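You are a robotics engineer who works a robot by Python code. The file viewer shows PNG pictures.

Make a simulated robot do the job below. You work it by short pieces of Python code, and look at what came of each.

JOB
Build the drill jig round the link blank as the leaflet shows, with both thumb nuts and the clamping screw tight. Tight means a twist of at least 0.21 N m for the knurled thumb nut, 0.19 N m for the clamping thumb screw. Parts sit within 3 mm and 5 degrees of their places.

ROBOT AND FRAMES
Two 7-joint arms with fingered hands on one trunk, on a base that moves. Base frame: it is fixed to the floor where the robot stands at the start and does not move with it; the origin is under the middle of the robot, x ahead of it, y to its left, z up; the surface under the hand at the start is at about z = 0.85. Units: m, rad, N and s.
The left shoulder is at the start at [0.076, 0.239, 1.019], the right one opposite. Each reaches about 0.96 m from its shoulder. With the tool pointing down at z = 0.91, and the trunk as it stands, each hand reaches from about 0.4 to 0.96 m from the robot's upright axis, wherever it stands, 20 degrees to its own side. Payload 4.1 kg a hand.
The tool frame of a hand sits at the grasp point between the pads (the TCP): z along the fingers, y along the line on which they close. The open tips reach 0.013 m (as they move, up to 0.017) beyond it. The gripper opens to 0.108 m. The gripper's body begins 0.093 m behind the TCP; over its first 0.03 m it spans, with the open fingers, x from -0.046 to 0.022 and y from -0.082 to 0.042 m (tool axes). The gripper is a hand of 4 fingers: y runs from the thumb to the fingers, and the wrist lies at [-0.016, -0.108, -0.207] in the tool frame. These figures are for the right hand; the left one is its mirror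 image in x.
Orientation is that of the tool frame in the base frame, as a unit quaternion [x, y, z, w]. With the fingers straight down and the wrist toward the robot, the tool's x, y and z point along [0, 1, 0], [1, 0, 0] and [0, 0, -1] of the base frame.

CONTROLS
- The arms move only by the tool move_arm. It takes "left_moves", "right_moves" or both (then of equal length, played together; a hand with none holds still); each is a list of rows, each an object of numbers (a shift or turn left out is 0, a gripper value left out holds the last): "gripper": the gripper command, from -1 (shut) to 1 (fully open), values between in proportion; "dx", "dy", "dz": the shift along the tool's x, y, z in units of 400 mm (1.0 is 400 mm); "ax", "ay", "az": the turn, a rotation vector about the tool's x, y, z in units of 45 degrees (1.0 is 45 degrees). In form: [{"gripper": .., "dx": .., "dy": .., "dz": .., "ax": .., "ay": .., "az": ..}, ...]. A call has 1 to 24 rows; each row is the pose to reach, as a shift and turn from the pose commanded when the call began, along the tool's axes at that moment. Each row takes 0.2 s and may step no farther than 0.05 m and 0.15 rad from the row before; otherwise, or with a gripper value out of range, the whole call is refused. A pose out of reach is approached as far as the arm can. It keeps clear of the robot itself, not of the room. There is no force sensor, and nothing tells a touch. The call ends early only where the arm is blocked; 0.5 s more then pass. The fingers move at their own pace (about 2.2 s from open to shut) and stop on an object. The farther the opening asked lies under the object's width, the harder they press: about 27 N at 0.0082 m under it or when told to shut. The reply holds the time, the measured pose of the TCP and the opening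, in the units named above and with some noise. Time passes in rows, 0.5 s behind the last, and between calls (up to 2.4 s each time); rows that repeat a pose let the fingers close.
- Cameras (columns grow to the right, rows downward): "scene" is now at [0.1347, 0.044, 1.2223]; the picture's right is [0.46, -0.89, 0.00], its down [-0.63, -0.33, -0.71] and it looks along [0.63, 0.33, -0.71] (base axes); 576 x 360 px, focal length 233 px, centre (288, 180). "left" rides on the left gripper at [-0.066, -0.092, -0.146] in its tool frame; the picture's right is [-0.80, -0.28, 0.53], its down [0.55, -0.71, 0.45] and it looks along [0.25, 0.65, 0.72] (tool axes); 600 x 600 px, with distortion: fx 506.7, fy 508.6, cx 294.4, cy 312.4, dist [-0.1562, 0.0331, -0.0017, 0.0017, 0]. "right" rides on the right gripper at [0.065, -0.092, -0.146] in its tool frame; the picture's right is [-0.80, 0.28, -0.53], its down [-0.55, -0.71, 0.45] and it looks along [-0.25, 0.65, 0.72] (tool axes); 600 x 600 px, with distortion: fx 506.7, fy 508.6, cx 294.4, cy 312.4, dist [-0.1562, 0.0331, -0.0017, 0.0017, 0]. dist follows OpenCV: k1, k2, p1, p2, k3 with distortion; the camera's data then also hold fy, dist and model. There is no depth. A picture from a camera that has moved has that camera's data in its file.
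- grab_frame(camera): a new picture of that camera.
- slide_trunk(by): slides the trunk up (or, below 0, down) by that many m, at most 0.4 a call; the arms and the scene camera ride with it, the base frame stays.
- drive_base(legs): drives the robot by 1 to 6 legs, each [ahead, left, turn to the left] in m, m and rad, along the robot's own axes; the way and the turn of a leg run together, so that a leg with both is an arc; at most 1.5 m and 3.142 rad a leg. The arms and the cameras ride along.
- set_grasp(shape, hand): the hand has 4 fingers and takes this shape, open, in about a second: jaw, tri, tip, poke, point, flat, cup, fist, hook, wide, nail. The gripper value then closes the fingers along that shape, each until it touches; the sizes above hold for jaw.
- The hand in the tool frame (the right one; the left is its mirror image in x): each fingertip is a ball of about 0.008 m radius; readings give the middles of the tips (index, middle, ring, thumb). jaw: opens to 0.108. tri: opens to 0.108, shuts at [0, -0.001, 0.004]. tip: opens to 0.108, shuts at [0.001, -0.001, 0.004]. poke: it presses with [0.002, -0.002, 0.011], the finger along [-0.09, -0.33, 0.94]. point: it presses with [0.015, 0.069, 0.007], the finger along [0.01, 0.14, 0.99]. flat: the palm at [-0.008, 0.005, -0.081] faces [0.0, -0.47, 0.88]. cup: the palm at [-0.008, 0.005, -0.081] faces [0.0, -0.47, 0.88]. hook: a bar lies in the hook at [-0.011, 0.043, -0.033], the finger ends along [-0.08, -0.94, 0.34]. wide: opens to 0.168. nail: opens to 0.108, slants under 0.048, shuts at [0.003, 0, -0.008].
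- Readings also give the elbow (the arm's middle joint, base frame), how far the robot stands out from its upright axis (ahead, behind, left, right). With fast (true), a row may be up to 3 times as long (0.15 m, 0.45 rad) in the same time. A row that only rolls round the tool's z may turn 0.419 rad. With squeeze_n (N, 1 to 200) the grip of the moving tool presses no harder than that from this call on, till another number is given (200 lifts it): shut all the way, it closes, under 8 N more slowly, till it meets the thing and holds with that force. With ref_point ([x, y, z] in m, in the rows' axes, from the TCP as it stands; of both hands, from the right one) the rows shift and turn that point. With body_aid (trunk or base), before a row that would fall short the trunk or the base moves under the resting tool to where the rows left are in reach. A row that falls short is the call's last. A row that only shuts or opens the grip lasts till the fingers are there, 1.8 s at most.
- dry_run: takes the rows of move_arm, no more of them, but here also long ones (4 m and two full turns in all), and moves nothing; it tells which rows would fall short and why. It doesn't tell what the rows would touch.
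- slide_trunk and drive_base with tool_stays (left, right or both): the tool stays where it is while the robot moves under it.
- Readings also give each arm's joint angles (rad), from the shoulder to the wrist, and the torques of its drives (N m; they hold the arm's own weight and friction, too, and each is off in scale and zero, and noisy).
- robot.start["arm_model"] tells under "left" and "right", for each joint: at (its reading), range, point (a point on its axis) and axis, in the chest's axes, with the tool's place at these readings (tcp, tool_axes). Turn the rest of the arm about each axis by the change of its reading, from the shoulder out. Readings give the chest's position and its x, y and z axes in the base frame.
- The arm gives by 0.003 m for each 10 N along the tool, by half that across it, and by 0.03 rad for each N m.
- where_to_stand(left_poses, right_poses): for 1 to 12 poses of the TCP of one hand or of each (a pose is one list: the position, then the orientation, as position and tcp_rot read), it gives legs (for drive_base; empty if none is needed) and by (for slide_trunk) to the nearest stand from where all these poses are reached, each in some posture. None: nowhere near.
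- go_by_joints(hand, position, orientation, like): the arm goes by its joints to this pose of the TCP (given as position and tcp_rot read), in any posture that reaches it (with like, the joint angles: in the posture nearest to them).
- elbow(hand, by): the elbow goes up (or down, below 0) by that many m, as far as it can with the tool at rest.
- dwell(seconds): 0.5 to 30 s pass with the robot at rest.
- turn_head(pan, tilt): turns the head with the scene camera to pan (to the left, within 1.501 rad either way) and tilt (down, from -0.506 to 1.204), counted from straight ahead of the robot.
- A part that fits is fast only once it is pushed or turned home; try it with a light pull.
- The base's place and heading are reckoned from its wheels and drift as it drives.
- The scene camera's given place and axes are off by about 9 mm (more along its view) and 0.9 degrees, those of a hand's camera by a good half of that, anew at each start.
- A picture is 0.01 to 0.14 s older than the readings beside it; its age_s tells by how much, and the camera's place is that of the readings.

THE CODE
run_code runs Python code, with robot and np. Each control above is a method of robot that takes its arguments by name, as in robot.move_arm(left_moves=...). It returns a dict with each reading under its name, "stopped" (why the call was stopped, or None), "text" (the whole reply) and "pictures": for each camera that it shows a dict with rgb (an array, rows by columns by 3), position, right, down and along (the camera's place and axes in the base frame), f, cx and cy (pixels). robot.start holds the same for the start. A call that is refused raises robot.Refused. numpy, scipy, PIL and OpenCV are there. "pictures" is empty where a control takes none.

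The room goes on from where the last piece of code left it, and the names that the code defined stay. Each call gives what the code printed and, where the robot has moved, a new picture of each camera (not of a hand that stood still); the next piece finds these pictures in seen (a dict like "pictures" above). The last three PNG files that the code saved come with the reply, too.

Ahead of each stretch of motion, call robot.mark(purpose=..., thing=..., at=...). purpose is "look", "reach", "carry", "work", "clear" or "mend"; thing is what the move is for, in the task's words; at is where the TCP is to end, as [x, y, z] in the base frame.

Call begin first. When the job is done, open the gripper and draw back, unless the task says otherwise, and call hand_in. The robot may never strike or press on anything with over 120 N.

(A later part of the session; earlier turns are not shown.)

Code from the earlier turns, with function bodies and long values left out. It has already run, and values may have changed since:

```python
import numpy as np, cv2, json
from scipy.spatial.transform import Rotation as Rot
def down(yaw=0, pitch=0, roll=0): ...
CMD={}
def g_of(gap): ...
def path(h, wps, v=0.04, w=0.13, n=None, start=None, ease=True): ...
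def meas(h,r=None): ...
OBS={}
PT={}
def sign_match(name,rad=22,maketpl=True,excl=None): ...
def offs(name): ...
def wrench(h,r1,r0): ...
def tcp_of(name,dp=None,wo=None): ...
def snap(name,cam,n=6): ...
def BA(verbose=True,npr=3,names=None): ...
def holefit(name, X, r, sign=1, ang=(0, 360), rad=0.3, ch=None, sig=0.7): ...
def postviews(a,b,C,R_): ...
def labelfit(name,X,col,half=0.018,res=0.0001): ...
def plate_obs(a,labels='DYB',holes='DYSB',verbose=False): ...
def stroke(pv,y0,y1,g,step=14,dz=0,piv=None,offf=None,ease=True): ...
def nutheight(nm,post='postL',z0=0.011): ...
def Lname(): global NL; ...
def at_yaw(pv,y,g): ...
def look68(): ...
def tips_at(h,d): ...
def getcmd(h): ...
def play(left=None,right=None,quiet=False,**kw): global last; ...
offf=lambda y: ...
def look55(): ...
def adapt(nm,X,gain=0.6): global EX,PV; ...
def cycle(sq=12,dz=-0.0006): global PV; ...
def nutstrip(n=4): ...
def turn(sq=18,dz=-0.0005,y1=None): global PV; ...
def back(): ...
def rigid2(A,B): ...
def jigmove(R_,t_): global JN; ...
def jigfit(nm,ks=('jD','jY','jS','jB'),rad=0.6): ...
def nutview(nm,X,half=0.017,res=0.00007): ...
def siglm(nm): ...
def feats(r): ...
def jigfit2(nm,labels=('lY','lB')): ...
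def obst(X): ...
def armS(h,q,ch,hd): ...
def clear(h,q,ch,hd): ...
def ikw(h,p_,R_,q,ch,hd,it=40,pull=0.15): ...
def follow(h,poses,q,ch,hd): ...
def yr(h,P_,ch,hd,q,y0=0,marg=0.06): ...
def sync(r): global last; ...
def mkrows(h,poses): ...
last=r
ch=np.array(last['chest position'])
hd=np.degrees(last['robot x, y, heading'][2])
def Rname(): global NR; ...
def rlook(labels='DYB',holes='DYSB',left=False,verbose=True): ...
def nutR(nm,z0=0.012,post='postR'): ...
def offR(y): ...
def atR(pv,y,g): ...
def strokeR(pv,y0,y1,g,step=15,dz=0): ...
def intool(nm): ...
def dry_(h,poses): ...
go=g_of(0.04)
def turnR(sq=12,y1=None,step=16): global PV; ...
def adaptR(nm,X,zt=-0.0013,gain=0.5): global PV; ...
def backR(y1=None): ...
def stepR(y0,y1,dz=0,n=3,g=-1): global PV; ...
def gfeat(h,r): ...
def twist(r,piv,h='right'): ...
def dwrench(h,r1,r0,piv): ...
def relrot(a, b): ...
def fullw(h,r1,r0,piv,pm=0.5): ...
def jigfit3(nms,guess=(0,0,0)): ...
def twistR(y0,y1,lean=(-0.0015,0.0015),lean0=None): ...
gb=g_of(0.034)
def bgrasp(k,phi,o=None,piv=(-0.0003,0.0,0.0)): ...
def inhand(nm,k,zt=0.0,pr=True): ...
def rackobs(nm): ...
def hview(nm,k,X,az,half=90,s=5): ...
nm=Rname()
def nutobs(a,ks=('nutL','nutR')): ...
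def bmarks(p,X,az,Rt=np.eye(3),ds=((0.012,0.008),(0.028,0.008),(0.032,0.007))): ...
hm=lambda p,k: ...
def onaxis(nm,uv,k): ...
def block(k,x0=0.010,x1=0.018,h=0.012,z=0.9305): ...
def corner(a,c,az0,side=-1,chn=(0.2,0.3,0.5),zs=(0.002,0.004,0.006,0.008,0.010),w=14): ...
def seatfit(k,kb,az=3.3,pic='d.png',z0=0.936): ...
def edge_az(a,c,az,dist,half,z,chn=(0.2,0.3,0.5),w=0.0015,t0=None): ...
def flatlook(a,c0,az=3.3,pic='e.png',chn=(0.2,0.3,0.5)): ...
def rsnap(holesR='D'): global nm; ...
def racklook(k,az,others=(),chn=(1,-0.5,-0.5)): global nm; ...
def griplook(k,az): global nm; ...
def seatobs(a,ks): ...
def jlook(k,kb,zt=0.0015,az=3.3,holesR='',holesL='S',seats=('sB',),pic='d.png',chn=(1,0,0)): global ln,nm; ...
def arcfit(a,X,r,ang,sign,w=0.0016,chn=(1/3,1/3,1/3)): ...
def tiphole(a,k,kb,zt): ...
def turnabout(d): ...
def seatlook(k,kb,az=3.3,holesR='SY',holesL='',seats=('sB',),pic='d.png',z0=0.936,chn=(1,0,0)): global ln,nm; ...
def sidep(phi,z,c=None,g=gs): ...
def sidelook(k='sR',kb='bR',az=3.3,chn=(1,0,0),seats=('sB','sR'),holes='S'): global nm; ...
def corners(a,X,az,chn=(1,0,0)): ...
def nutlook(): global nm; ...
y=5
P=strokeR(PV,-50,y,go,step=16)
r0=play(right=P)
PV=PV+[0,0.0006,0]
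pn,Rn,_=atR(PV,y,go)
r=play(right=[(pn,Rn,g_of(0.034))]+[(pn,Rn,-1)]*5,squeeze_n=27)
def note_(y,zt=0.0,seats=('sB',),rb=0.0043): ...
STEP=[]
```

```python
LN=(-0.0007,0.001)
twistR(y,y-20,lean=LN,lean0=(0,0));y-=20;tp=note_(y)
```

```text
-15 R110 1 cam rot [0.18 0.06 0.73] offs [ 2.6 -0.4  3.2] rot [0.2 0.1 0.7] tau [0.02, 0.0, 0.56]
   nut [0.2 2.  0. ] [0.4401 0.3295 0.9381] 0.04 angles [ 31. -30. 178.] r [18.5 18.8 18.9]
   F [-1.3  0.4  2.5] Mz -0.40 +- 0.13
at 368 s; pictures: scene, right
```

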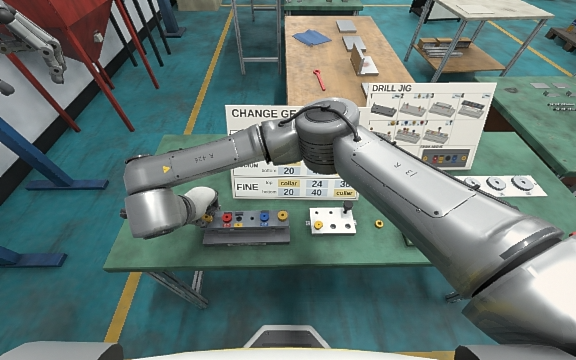

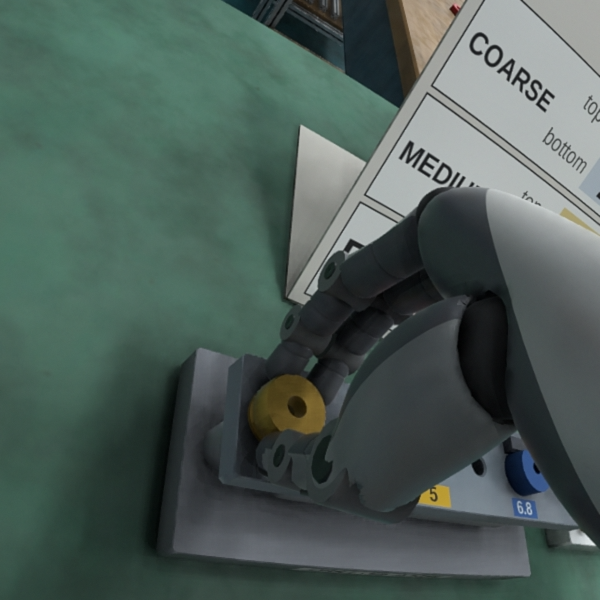

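```python
twistR(y,y-20,lean=LN);y-=20;tp=note_(y)
```

```text
-35 R111 6 cam rot [-0.21 -0.11  0.67] offs [ 1.3 -1.5  3.2] rot [-0.  -0.2  0.7] tau [1.23, 1.34, 0.21]
   nut [-1.3  2.2 -0. ] [0.4406 0.3294 0.9381] 0.0 angles [ 36. -27. 174.] r [18.  19.  19.2]
   F [-4.6 -5.3  2.3] Mz -0.29 +- 0.13
at 369 s; pictures: scene, right
```

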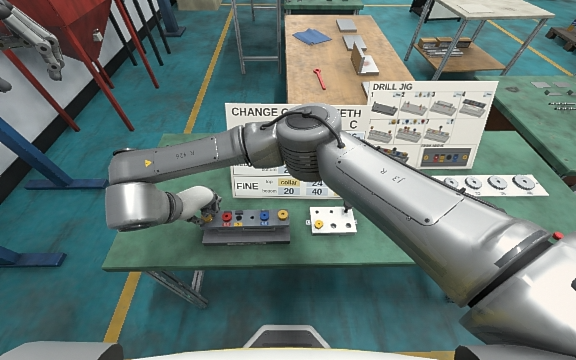

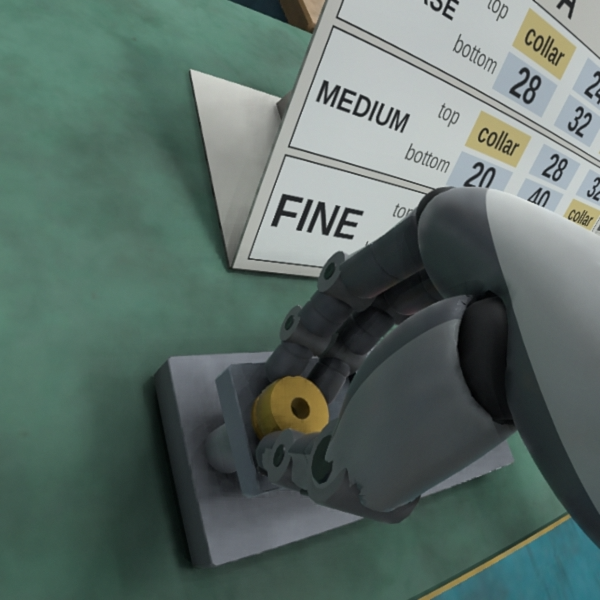

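```python
robot.mark(purpose='clear',thing='left knurled thumb nut',at=[0.44,0.325,0.965])
p0,R0_,_=CMD['right'];play(right=[(p0,R0_,go)],quiet=True,squeeze_n=10)
robot.mark(purpose='reach',thing='yellow bush',at=[0.4549,0.0131,0.884])
for a in ('R104','R106'): print(edge_az(a,PT['bY'],-137,0.0095,0.007,PT['bY'][2],chn=(0.5,0.5,-1)))
phY=43;hov=PT['bY']+[0.0023,0.0004,0.0018+0.030]
P=path('right',[(p0+[0,0,0.02],R0_,None),(np.array([0.445,0.27,0.975]),down(-18),None),(np.array([0.452,0.11,0.975]),down(20),gb),(np.array([0.4565,0.025,0.94]),down(40),gb),(hov,down(phY),gb)],v=0.035,w=0.14)
dry_('right',P);F=follow('right',P,np.array(last['right_joint angles']),ch,hd);print(len(P),'clear',min(f[2] for f in F),np.round(F[-1][0],2))
r=play(right=P);print(r['right_fingertips'])
racklook('bY',-137,chn=(0.5,0.5,0))
```

```text
(np.float64(-138.31), np.float64(9.04), 0.047)
(np.float64(-136.58), np.float64(8.43), 0.052)
13 clear 0.08372382074117488 [ 1.51  0.87 -1.92  2.19 -2.67  0.76 -1.66]
right t 373.5 pos [0.4574 0.0115 0.9138] err mm [ 0.3 -2.1 -0.9] rot err deg [ 0.1 -0.2  0.1] gap 0.0333 
   q [1.529, 0.855, -1.957, 2.21, -2.721, 0.768, -1.6] tau [20.25, 6.53, 11.46, 0.22, -0.16, -0.48, 0.31] stopped None
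[[0.0106, 0.025, 0.0051], [-0.0085, 0.0251, 0.0049], [-0.0268, -0.0067, -0.0597], [-0.0015, -0.0255, 0.0028]]
bY [ 0.7 -0.2  0. ] 2.34 0.03
   R112 rkR [ 0.4 -0.7  0. ]
4 tcp [0.4549 0.0127 0.9113] offs [2.1 0.9 3.4] bush [0.4548 0.0132 0.8829] in tool [ 0.5  0.2 28.5] flat (np.float64(-137.42), np.float64(9.6), 0.024)
at 373 s; pictures: scene, right, d.png
```

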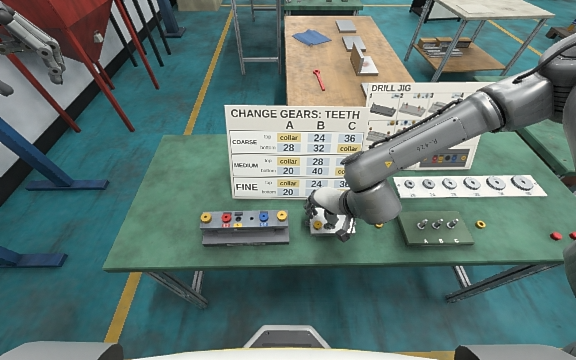

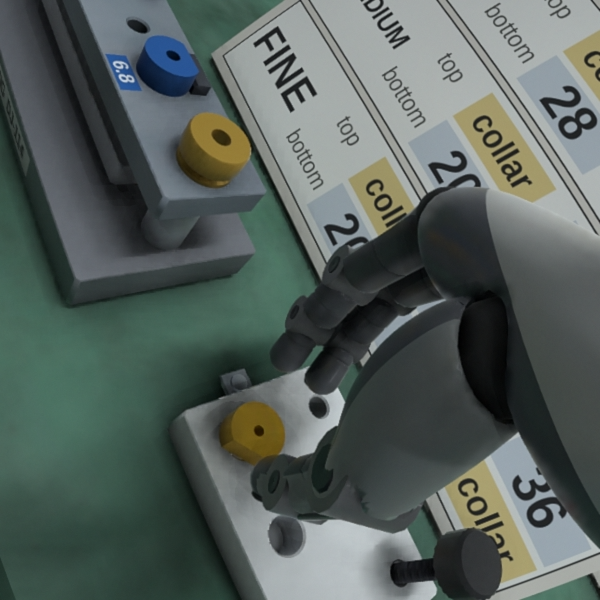

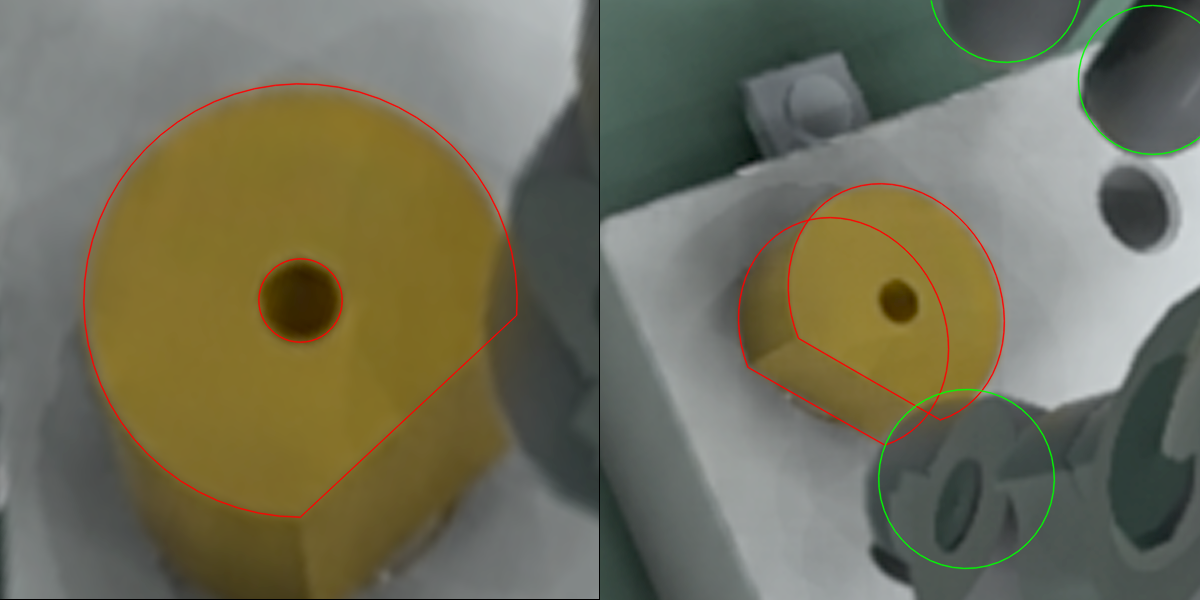

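```python
Rg=down(42.7);pg=CMD['right'][0]+[0,0,-0.0274]
r0=play(right=path('right',[(pg,Rg,g_of(0.031))],v=0.011));print(r0['right_fingertips'])
racklook('bY',-137.3,chn=(0.5,0.5,0));print(nutobs(nm,('nutR',)));BA(verbose=False);t,Rt=tcp_of(nm);print(np.round(t,4),np.round(Rt.T@(PT['bY']-t)*1e3,1))
```

```text
right t 374.6 pos [0.4569 0.0152 0.8866] err mm [-0.2  1.6 -0.7] rot err deg [-0.1  0.  -0.1] gap 0.0296 
   q [1.445, 0.831, -1.932, 2.166, -2.761, 0.784, -1.616] tau [20.54, 7.13, 11.69, 0.65, -0.13, -0.58, 0.27] stopped None
[[0.0097, 0.0233, 0.0049], [-0.0088, 0.0248, 0.0052], [-0.0268, -0.0067, -0.0597], [-0.0014, -0.0243, 0.0032]]
bY [-0.3  0.3  0. ] 2.34 0.02
4 tcp [0.455  0.0148 0.8842] offs [ 2.  -1.2  3.1] bush [0.4548 0.0132 0.8829] in tool [-1.  -1.3  1.4] flat (np.float64(-137.3), np.float64(9.51), 0.057)
   R113 nutR [ 0.2 -0.   0. ] 4.27 0.02
['nutR']
[0.455  0.0148 0.8843] [-1.1 -1.2  1.4]
at 375 s; pictures: scene, right, d.png
```

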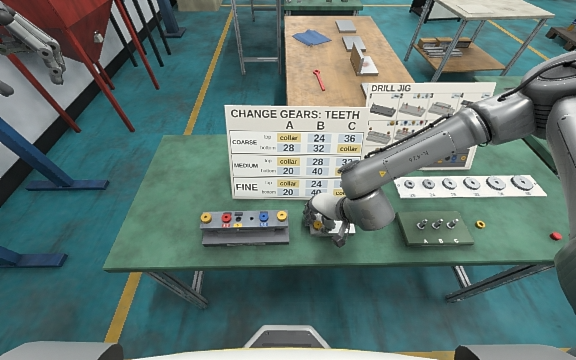

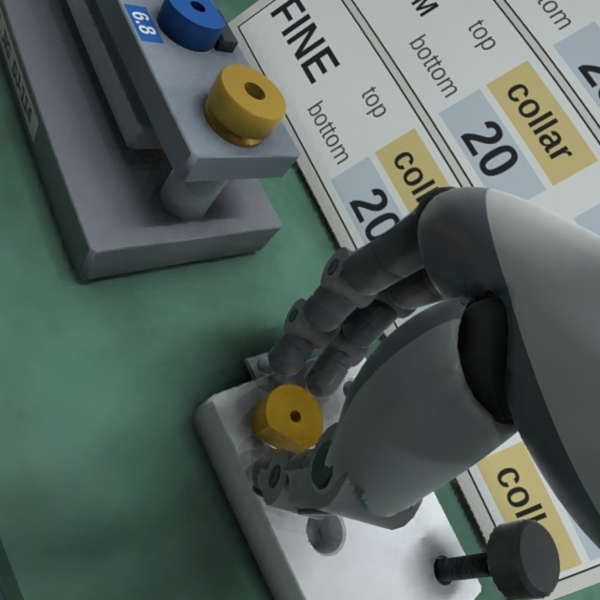

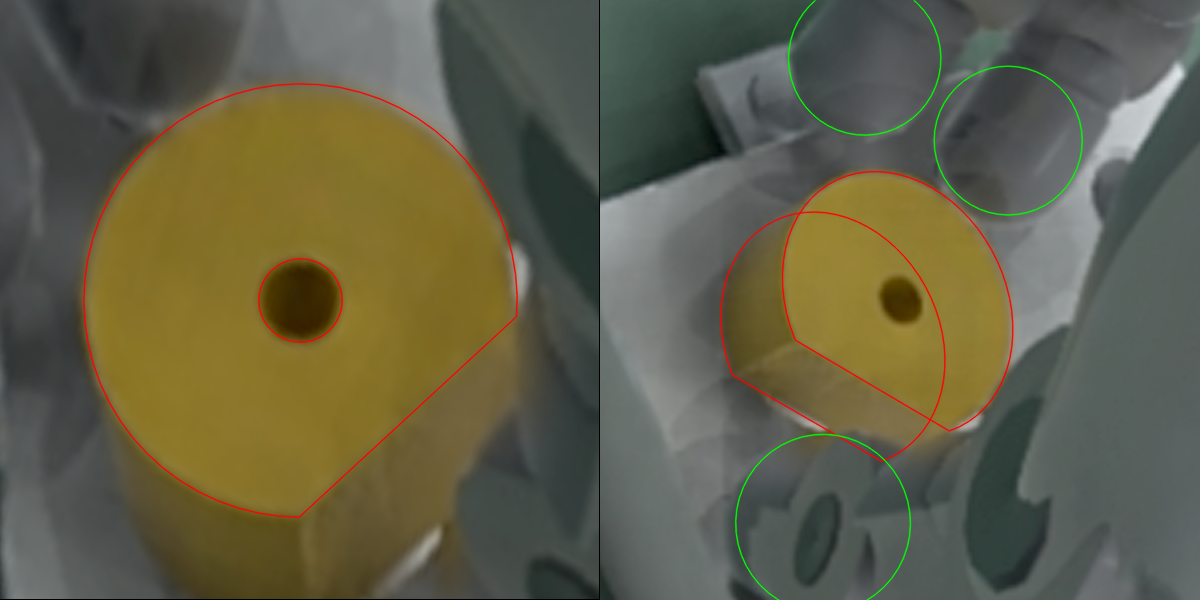

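```python
pg=CMD['right'][0]+[0.0002,-0.0014,-0.0004]
r=play(right=[(pg,Rg,g_of(0.031)),(pg,Rg,-1),(pg,Rg,-1),(pg,Rg,-1)],squeeze_n=8);print(r['right_fingertips'],wrench('right',r,r0))
X,zt=griplook('bY',-137.3);print(nutobs(nm,('nutR',)),sign_match(nm,maketpl=False));OBS.pop((nm,'sgbot1'),None);BA(verbose=False);t,Rt=tcp_of(nm);zt=t[2]-PT['bY'][2];X,uv=inhand(nm,'bY',zt);print(np.round((X-PT['bY'])*1e3,1),corner(nm,X,-137.3,chn=(0.5,0.5,0),w=8))
```

```text
right t 376.4 pos [0.4571 0.0127 0.8878] err mm [-0.2  0.5  0.9] rot err deg [-0.  -0.1 -0.2] gap 0.0156 
   q [1.445, 0.836, -1.934, 2.168, -2.763, 0.78, -1.618] tau [20.92, 7.53, 11.45, 0.91, -0.09, -0.54, 0.23] stopped None
[[0.0102, 0.0155, 0.004], [-0.0089, 0.0146, 0.004], [-0.0272, -0.0065, -0.0681], [-0.0003, -0.0171, 0.0025]] (array([ 0.5122,  1.2913, -1.4456]), array([-0.086 ,  0.0288, -0.0534]))
tcp [0.4547 0.013  0.8842]
R114 bore px [293.3 413.6] in tool [ 0.02 -0.76  1.4 ] r 2.34 0.02 world [0.4542 0.0125 0.8828]
moved [-0.6 -0.6  0. ]
   R114 nutR [-0.4 -0.2  0. ] 4.27 0.03
['nutR'] 5
R114 bore px [293.3 413.6] in tool [-0.01 -0.72  1.44] r 2.34 0.02 world [0.4545 0.0127 0.8828]
[-0.3 -0.4  0. ] [-136.7 -136.8 -134.6 -136.  -135.4]
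at 376 s; pictures: scene, right, d.png
```

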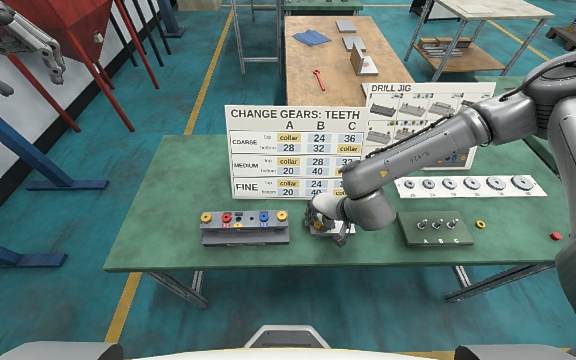

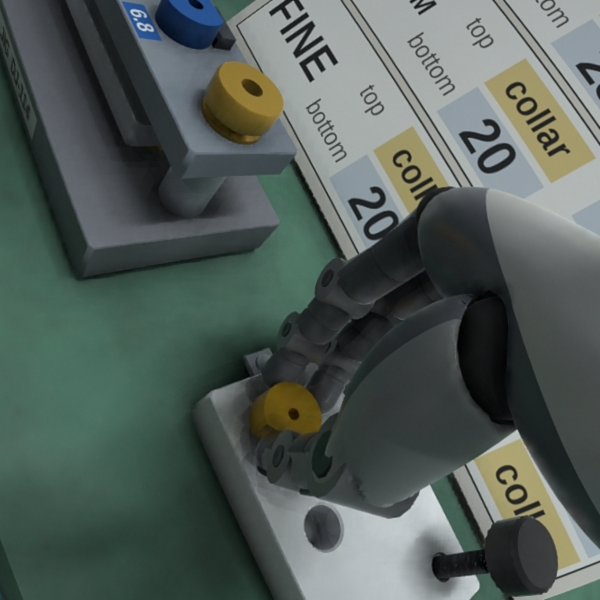

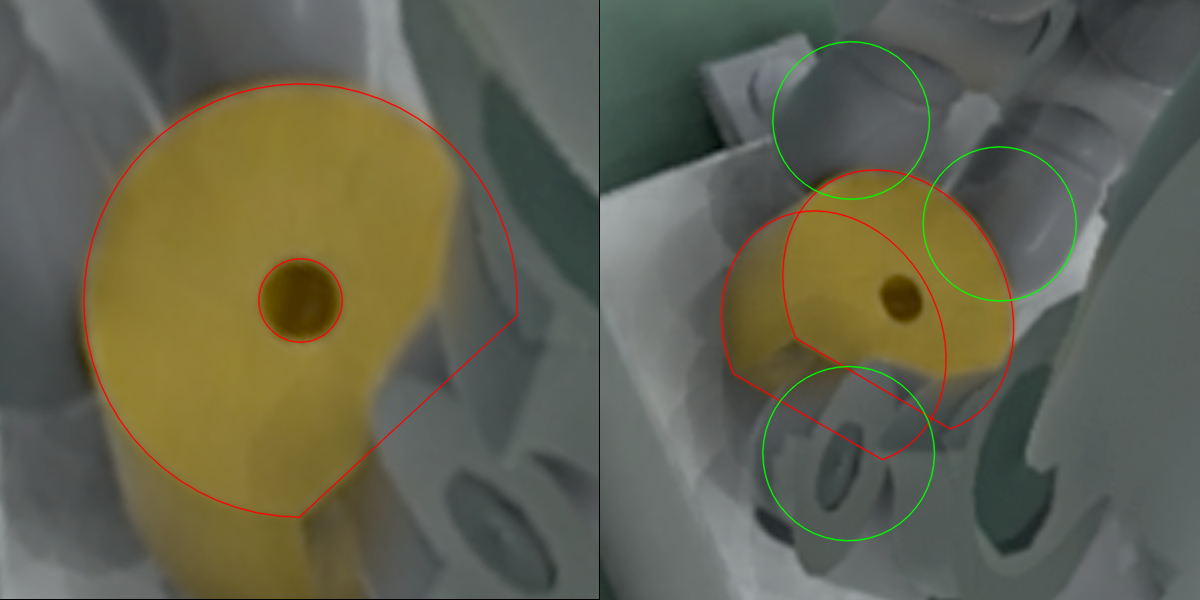

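```python
robot.mark(purpose='carry',thing='yellow bush',at=[0.4452,0.2427,0.949])
PH=-177.3;Rj=down(PH);bT=np.array([0.0,-0.0007,0.0014]);oJ=np.array([0.0026,0.0011,0.002])
hv=np.r_[PT['jY'][:2],0.9228+0.0045+0.032]+oJ-Rj@bT
P=path('right',[(pg+[0,0,0.028],Rg,-1)],v=0.008)
P+=path('right',[(pg+[-0.002,0.008,0.075],down(10),-1),(np.array([0.452,0.065,0.995]),down(-55),-1),(np.array([0.449,0.15,0.998]),down(-120),-1),(np.array([0.448,0.225,0.985]),down(-166),-1),(hv+[0,-0.002,0.012],down(-176),-1),(hv,Rj,-1)],v=0.02,w=0.143,start=P[-1])
dry_('right',P);F=follow('right',P,np.array(last['right_joint angles']),ch,hd);print(len(P),hv,'clear',min(f[2] for f in F))
r0=play(right=P,squeeze_n=8);print(r0['right_fingertips'])
X=jlook('jY','bY',zt=0.0014,holesR='S',holesL='',seats=('sB',),chn=(0.5,0.5,0));tiphole(nm,'jY','bY',0.0014)
```

```text
37 [0.4474 0.2437 0.9627] clear 0.07130137783556328
right t 384.8 pos [0.4466 0.2435 0.9628] err mm [-0.8 -0.2  0.1] rot err deg [ 0.  0. -0.] gap 0.015 
   q [1.463, 0.119, -1.634, 1.051, -0.948, 1.487, 1.045] tau [24.99, 6.84, 13.91, -0.95, 1.02, 0.0, 0.21] stopped None
[[0.0086, 0.0153, 0.0052], [-0.0101, 0.0151, 0.0043], [-0.027, -0.0053, -0.0715], [0.0004, -0.0169, 0.003]]
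   R115 nutL [ 0.5 -0.3  0. ] 4.25 0.03
   R115 sB [0.7 0.3 0. ] 3.22 0.0
R115 bore px [293.4 414.2] in tool [-0.08 -0.97  1.4 ] r 2.36 0.0 world [0.4452 0.243  0.9584]
[] ['jS'] ['nutL', 'sB'] offs [3.1 0.9 2.9] bush-hole [-0.2  0.3 36.7] flat [3.5 3.6 3.5 3.6 3.5]
R115 top [0.4452 0.243  0.9584] tip-top [  0.1  -0.  -31. ] 0.05 hole-PT [-0.3 -0.   1.1] 0.05 tip-hole [0.2 0.3 4.6] tip-PT [-0.1  0.3  5.7]
at 385 s; pictures: scene, right, d.png
```

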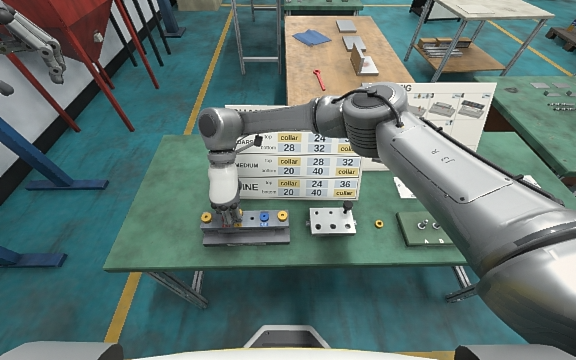

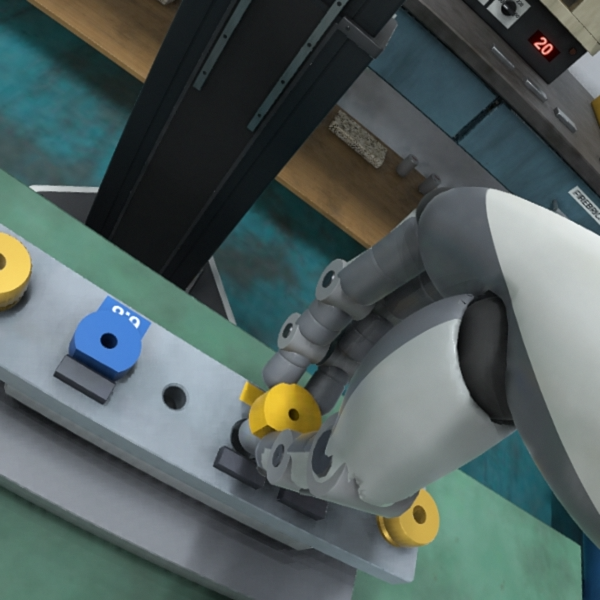

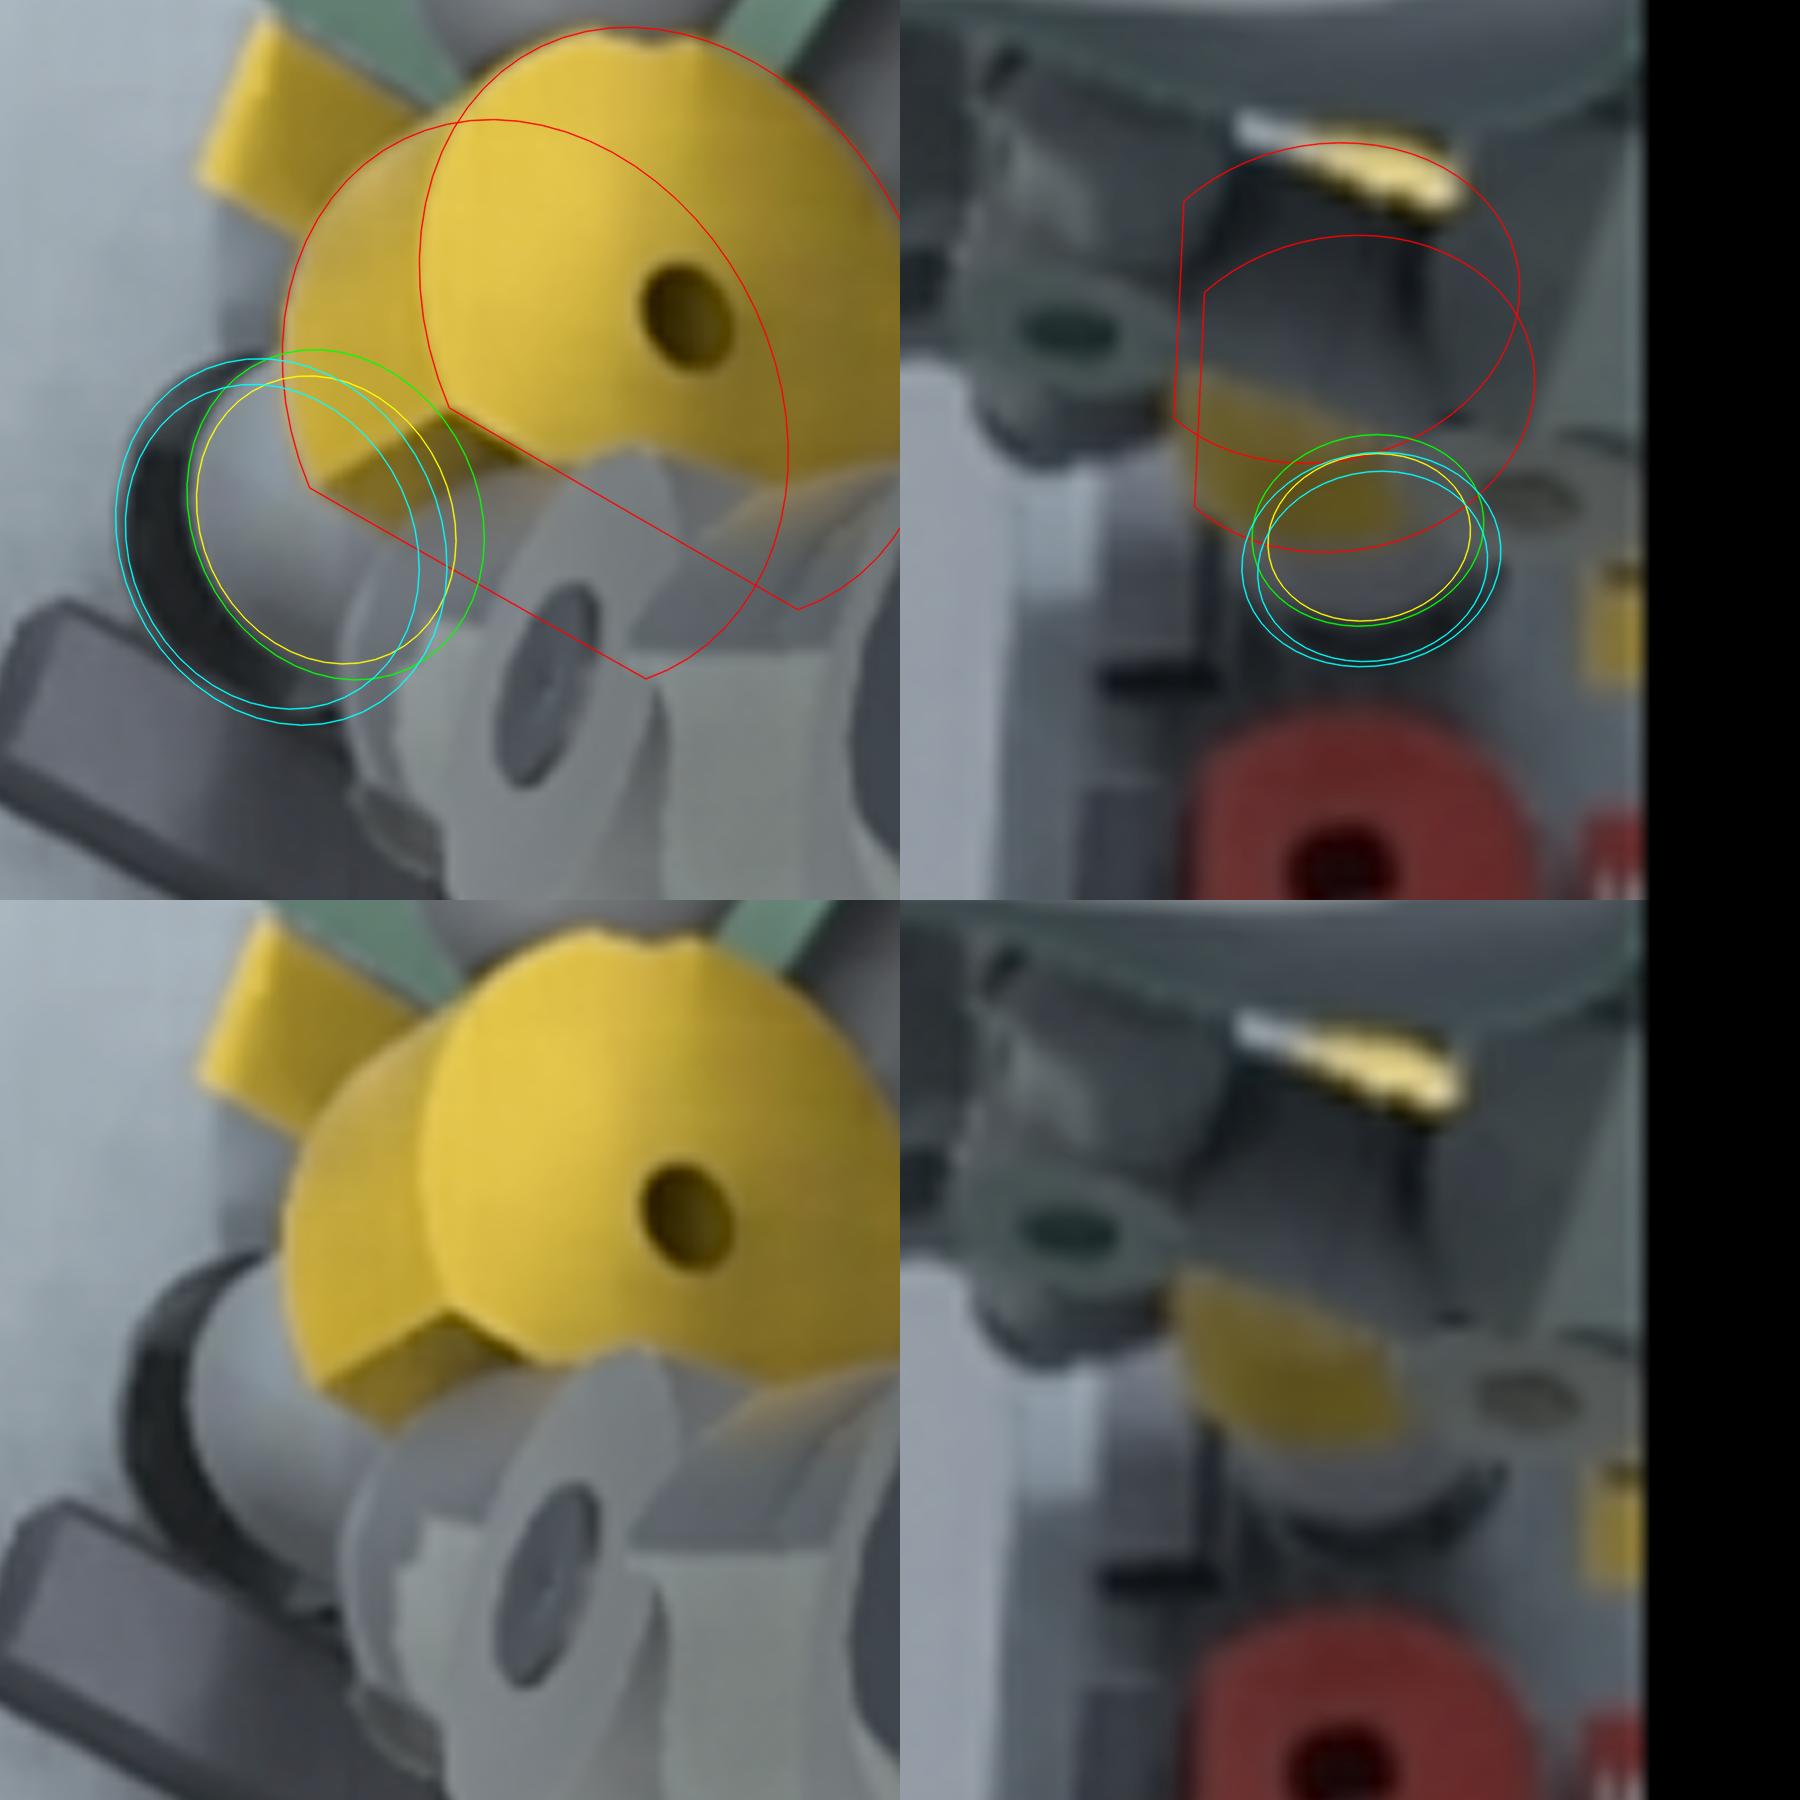

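```python
pc=CMD['right'][0]+[0,0,0]
P=[(pc+[0,0,-d],Rj,-1) for d in (0.0015,0.0035,0.0055,0.0078,0.0098)]
r=play(right=P,squeeze_n=8);print(r['right_fingertips'],wrench('right',r,r0))
X=jlook('jY','bY',zt=0.0014,holesR='S',holesL='',seats=('sB',),chn=(0.5,0.5,0))
```

```text
right t 386.3 pos [0.4473 0.243  0.9515] err mm [-0.1 -0.7 -1.4] rot err deg [0.1 0.1 0.1] gap 0.0148 
   q [1.449, 0.108, -1.641, 1.031, -0.953, 1.484, 1.03] tau [26.22, 8.03, 13.45, -1.33, 0.78, -0.32, 0.23] stopped None
[[0.0099, 0.015, 0.0053], [-0.0101, 0.0151, 0.0043], [-0.027, -0.0053, -0.0715], [0.0004, -0.0169, 0.003]] (array([-0.7012,  0.8161, -0.8303]), array([-0.2663,  0.3752,  0.172 ]))
   R116 nutL [-0.4 -0.2  0. ] 4.27 0.02
   R116 sB [-0.3 -0.4  0. ] 3.23 0.02
R116 bore px [293.5 414.1] in tool [-0.13 -0.91  1.4 ] r 2.33 0.03 world [0.4456 0.2434 0.9487]
[] ['jS'] ['nutL', 'sB'] offs [2.7 0.6 2.8] bush-hole [ 0.1  0.7 27. ] flat [3.1 3.  2.8 2.7 2.6]
at 386 s; pictures: scene, right, d.png
```

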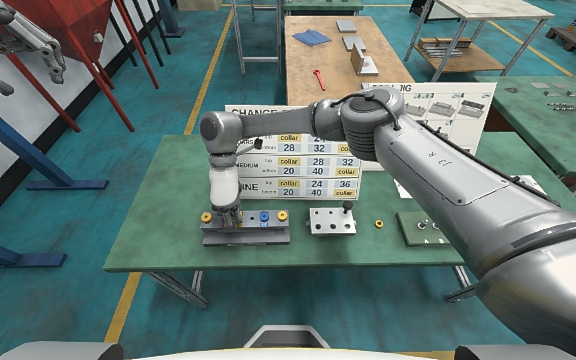

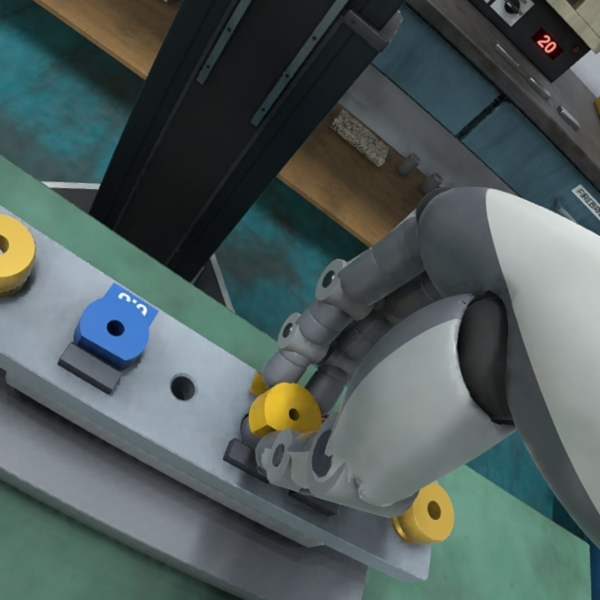

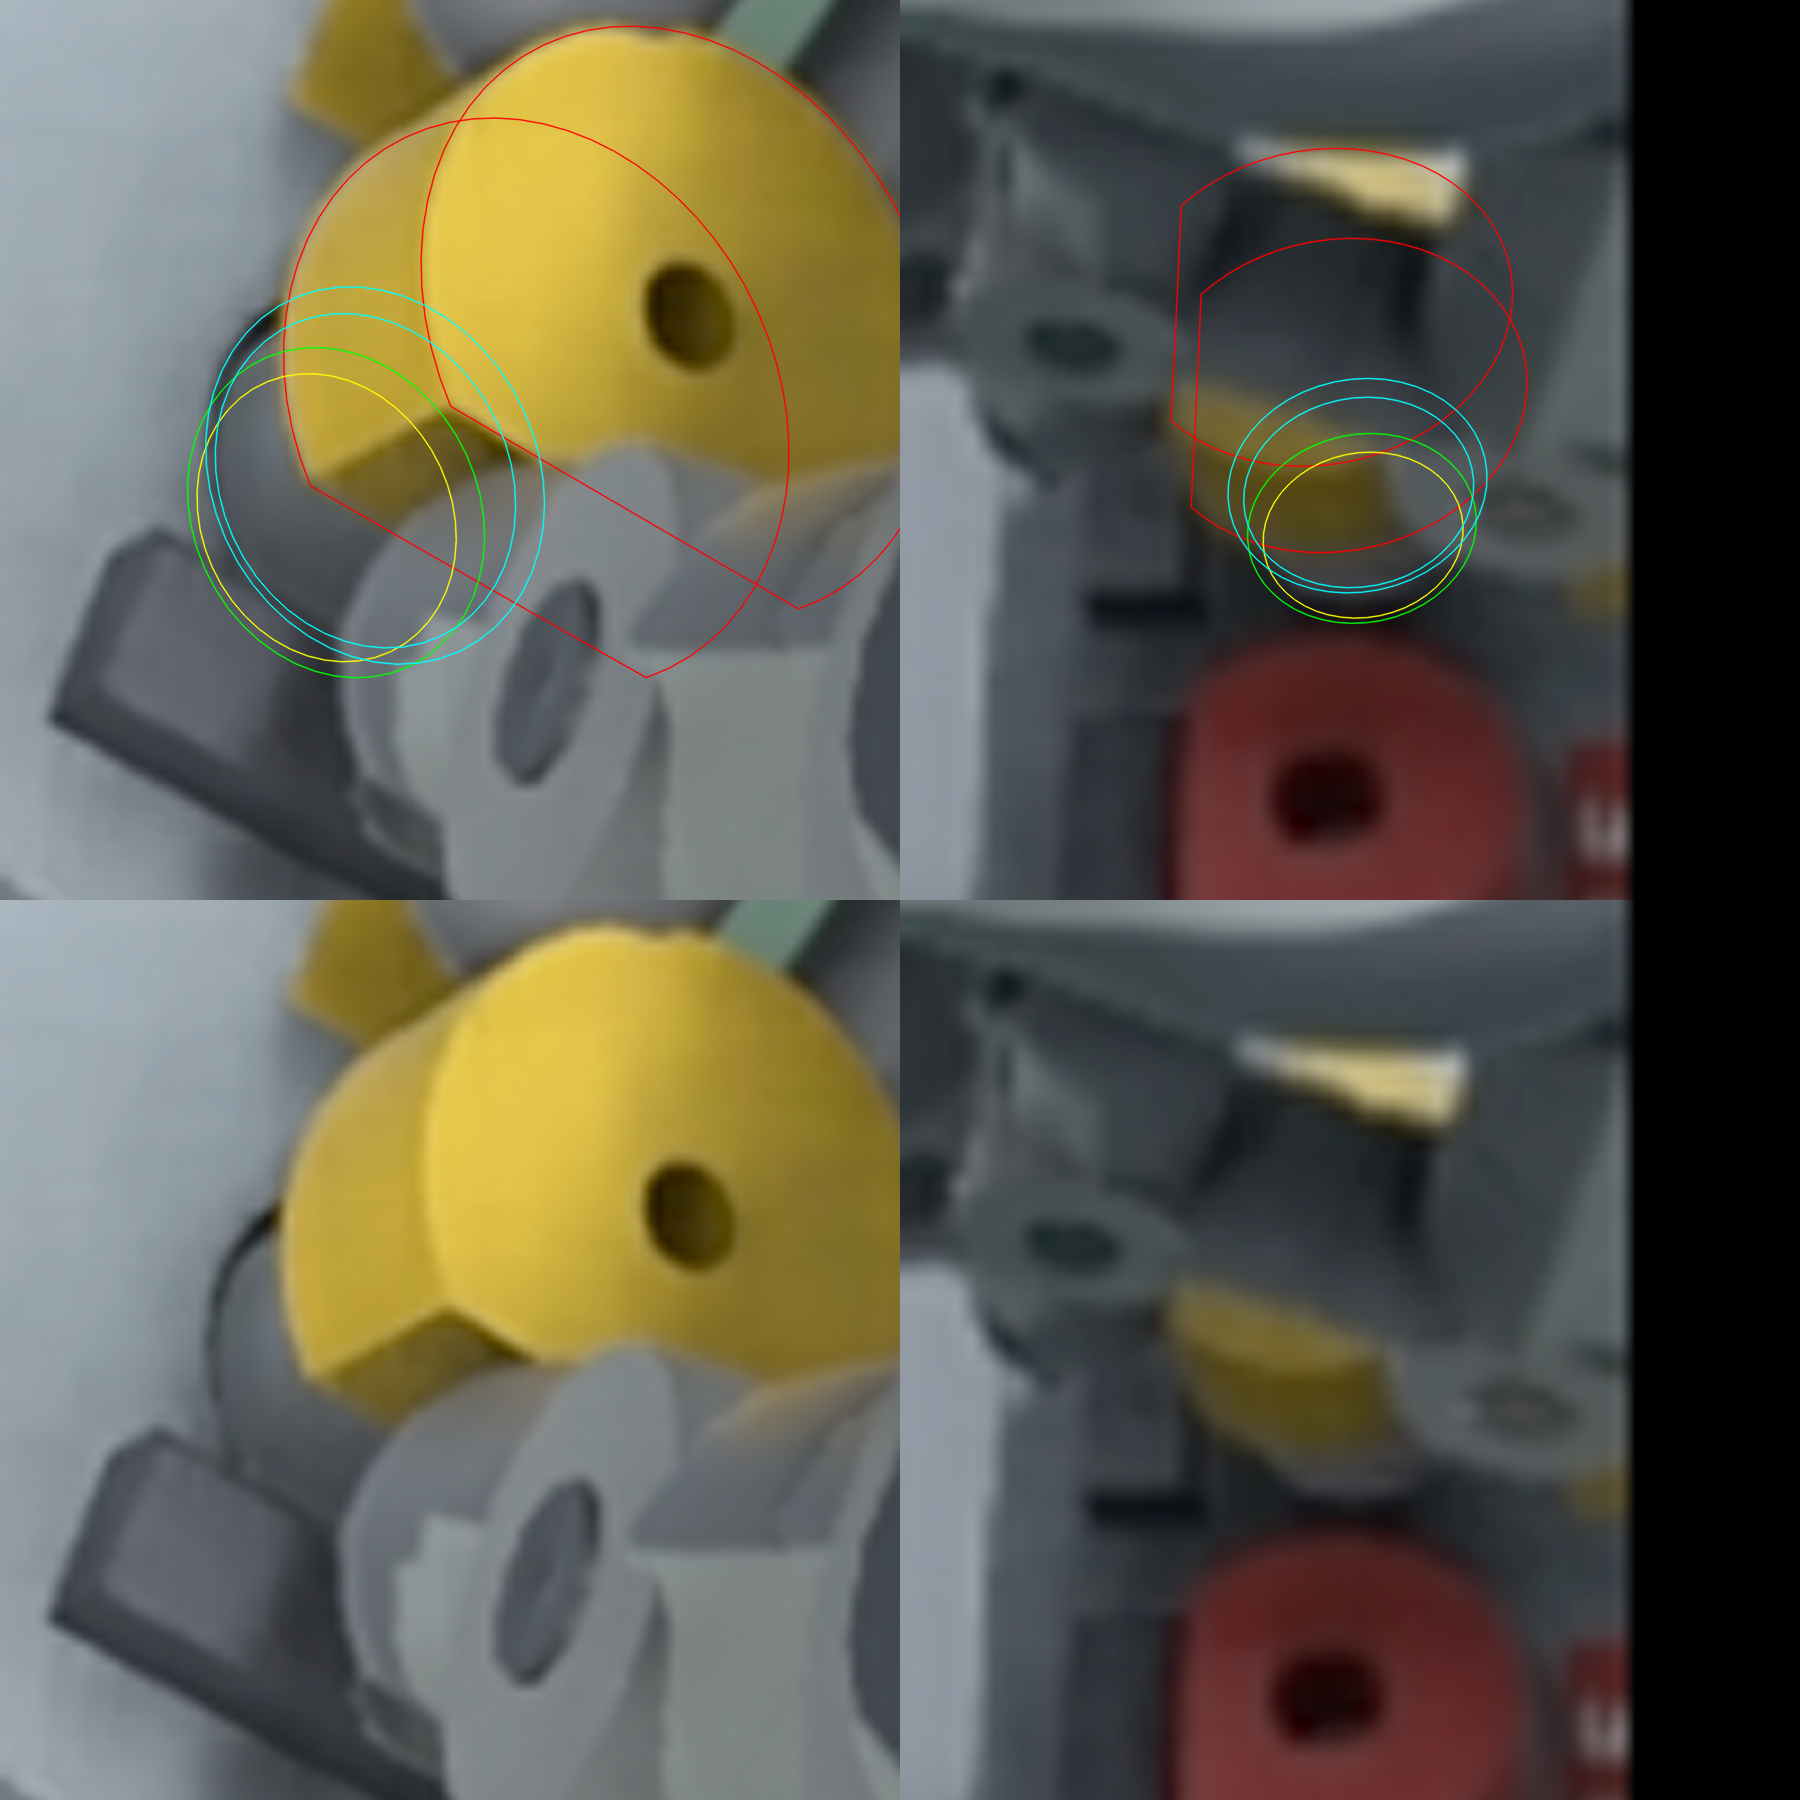

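```python
pc=CMD['right'][0]+[0,-0.0005,-0.001]
r=play(right=[(pc,Rj,-1),(pc,Rj,-1),(pc,Rj,g_of(0.033))],squeeze_n=10);print(r['right_fingertips'])
c=seatlook('jY','bY',holesR='S',chn=(0.5,0.5,0))
```

```text
right t 388.2 pos [0.4477 0.243  0.9516] err mm [ 0.3 -0.2 -0.3] rot err deg [ 0.1 -0.1  0.1] gap 0.0329 
   q [1.449, 0.11, -1.642, 1.033, -0.955, 1.48, 1.03] tau [25.05, 6.66, 12.83, -0.98, 0.94, -0.02, 0.24] stopped None
[[0.0086, 0.025, 0.0047], [-0.0091, 0.0245, 0.0039], [-0.0267, -0.0079, -0.0601], [-0.0022, -0.0243, 0.0031]]
   R117 nutL [-0.  -0.2  0. ] 4.27 0.03
   R117 sB [-0.3 -0.2  0. ] 3.21 0.0
top [0.4456 0.2427 0.9349] off [ 0.1  0.1 13.2] r 2.31 tcp [0.445  0.2425 0.9491] flat [4.3 4.5 4.5 8.9 3.9]
flat edge (np.float64(4.4), np.float64(9.53), 0.026) [4.3 4.2 4.3 4.5 4.6]
at 388 s; pictures: scene, right, d.png
```

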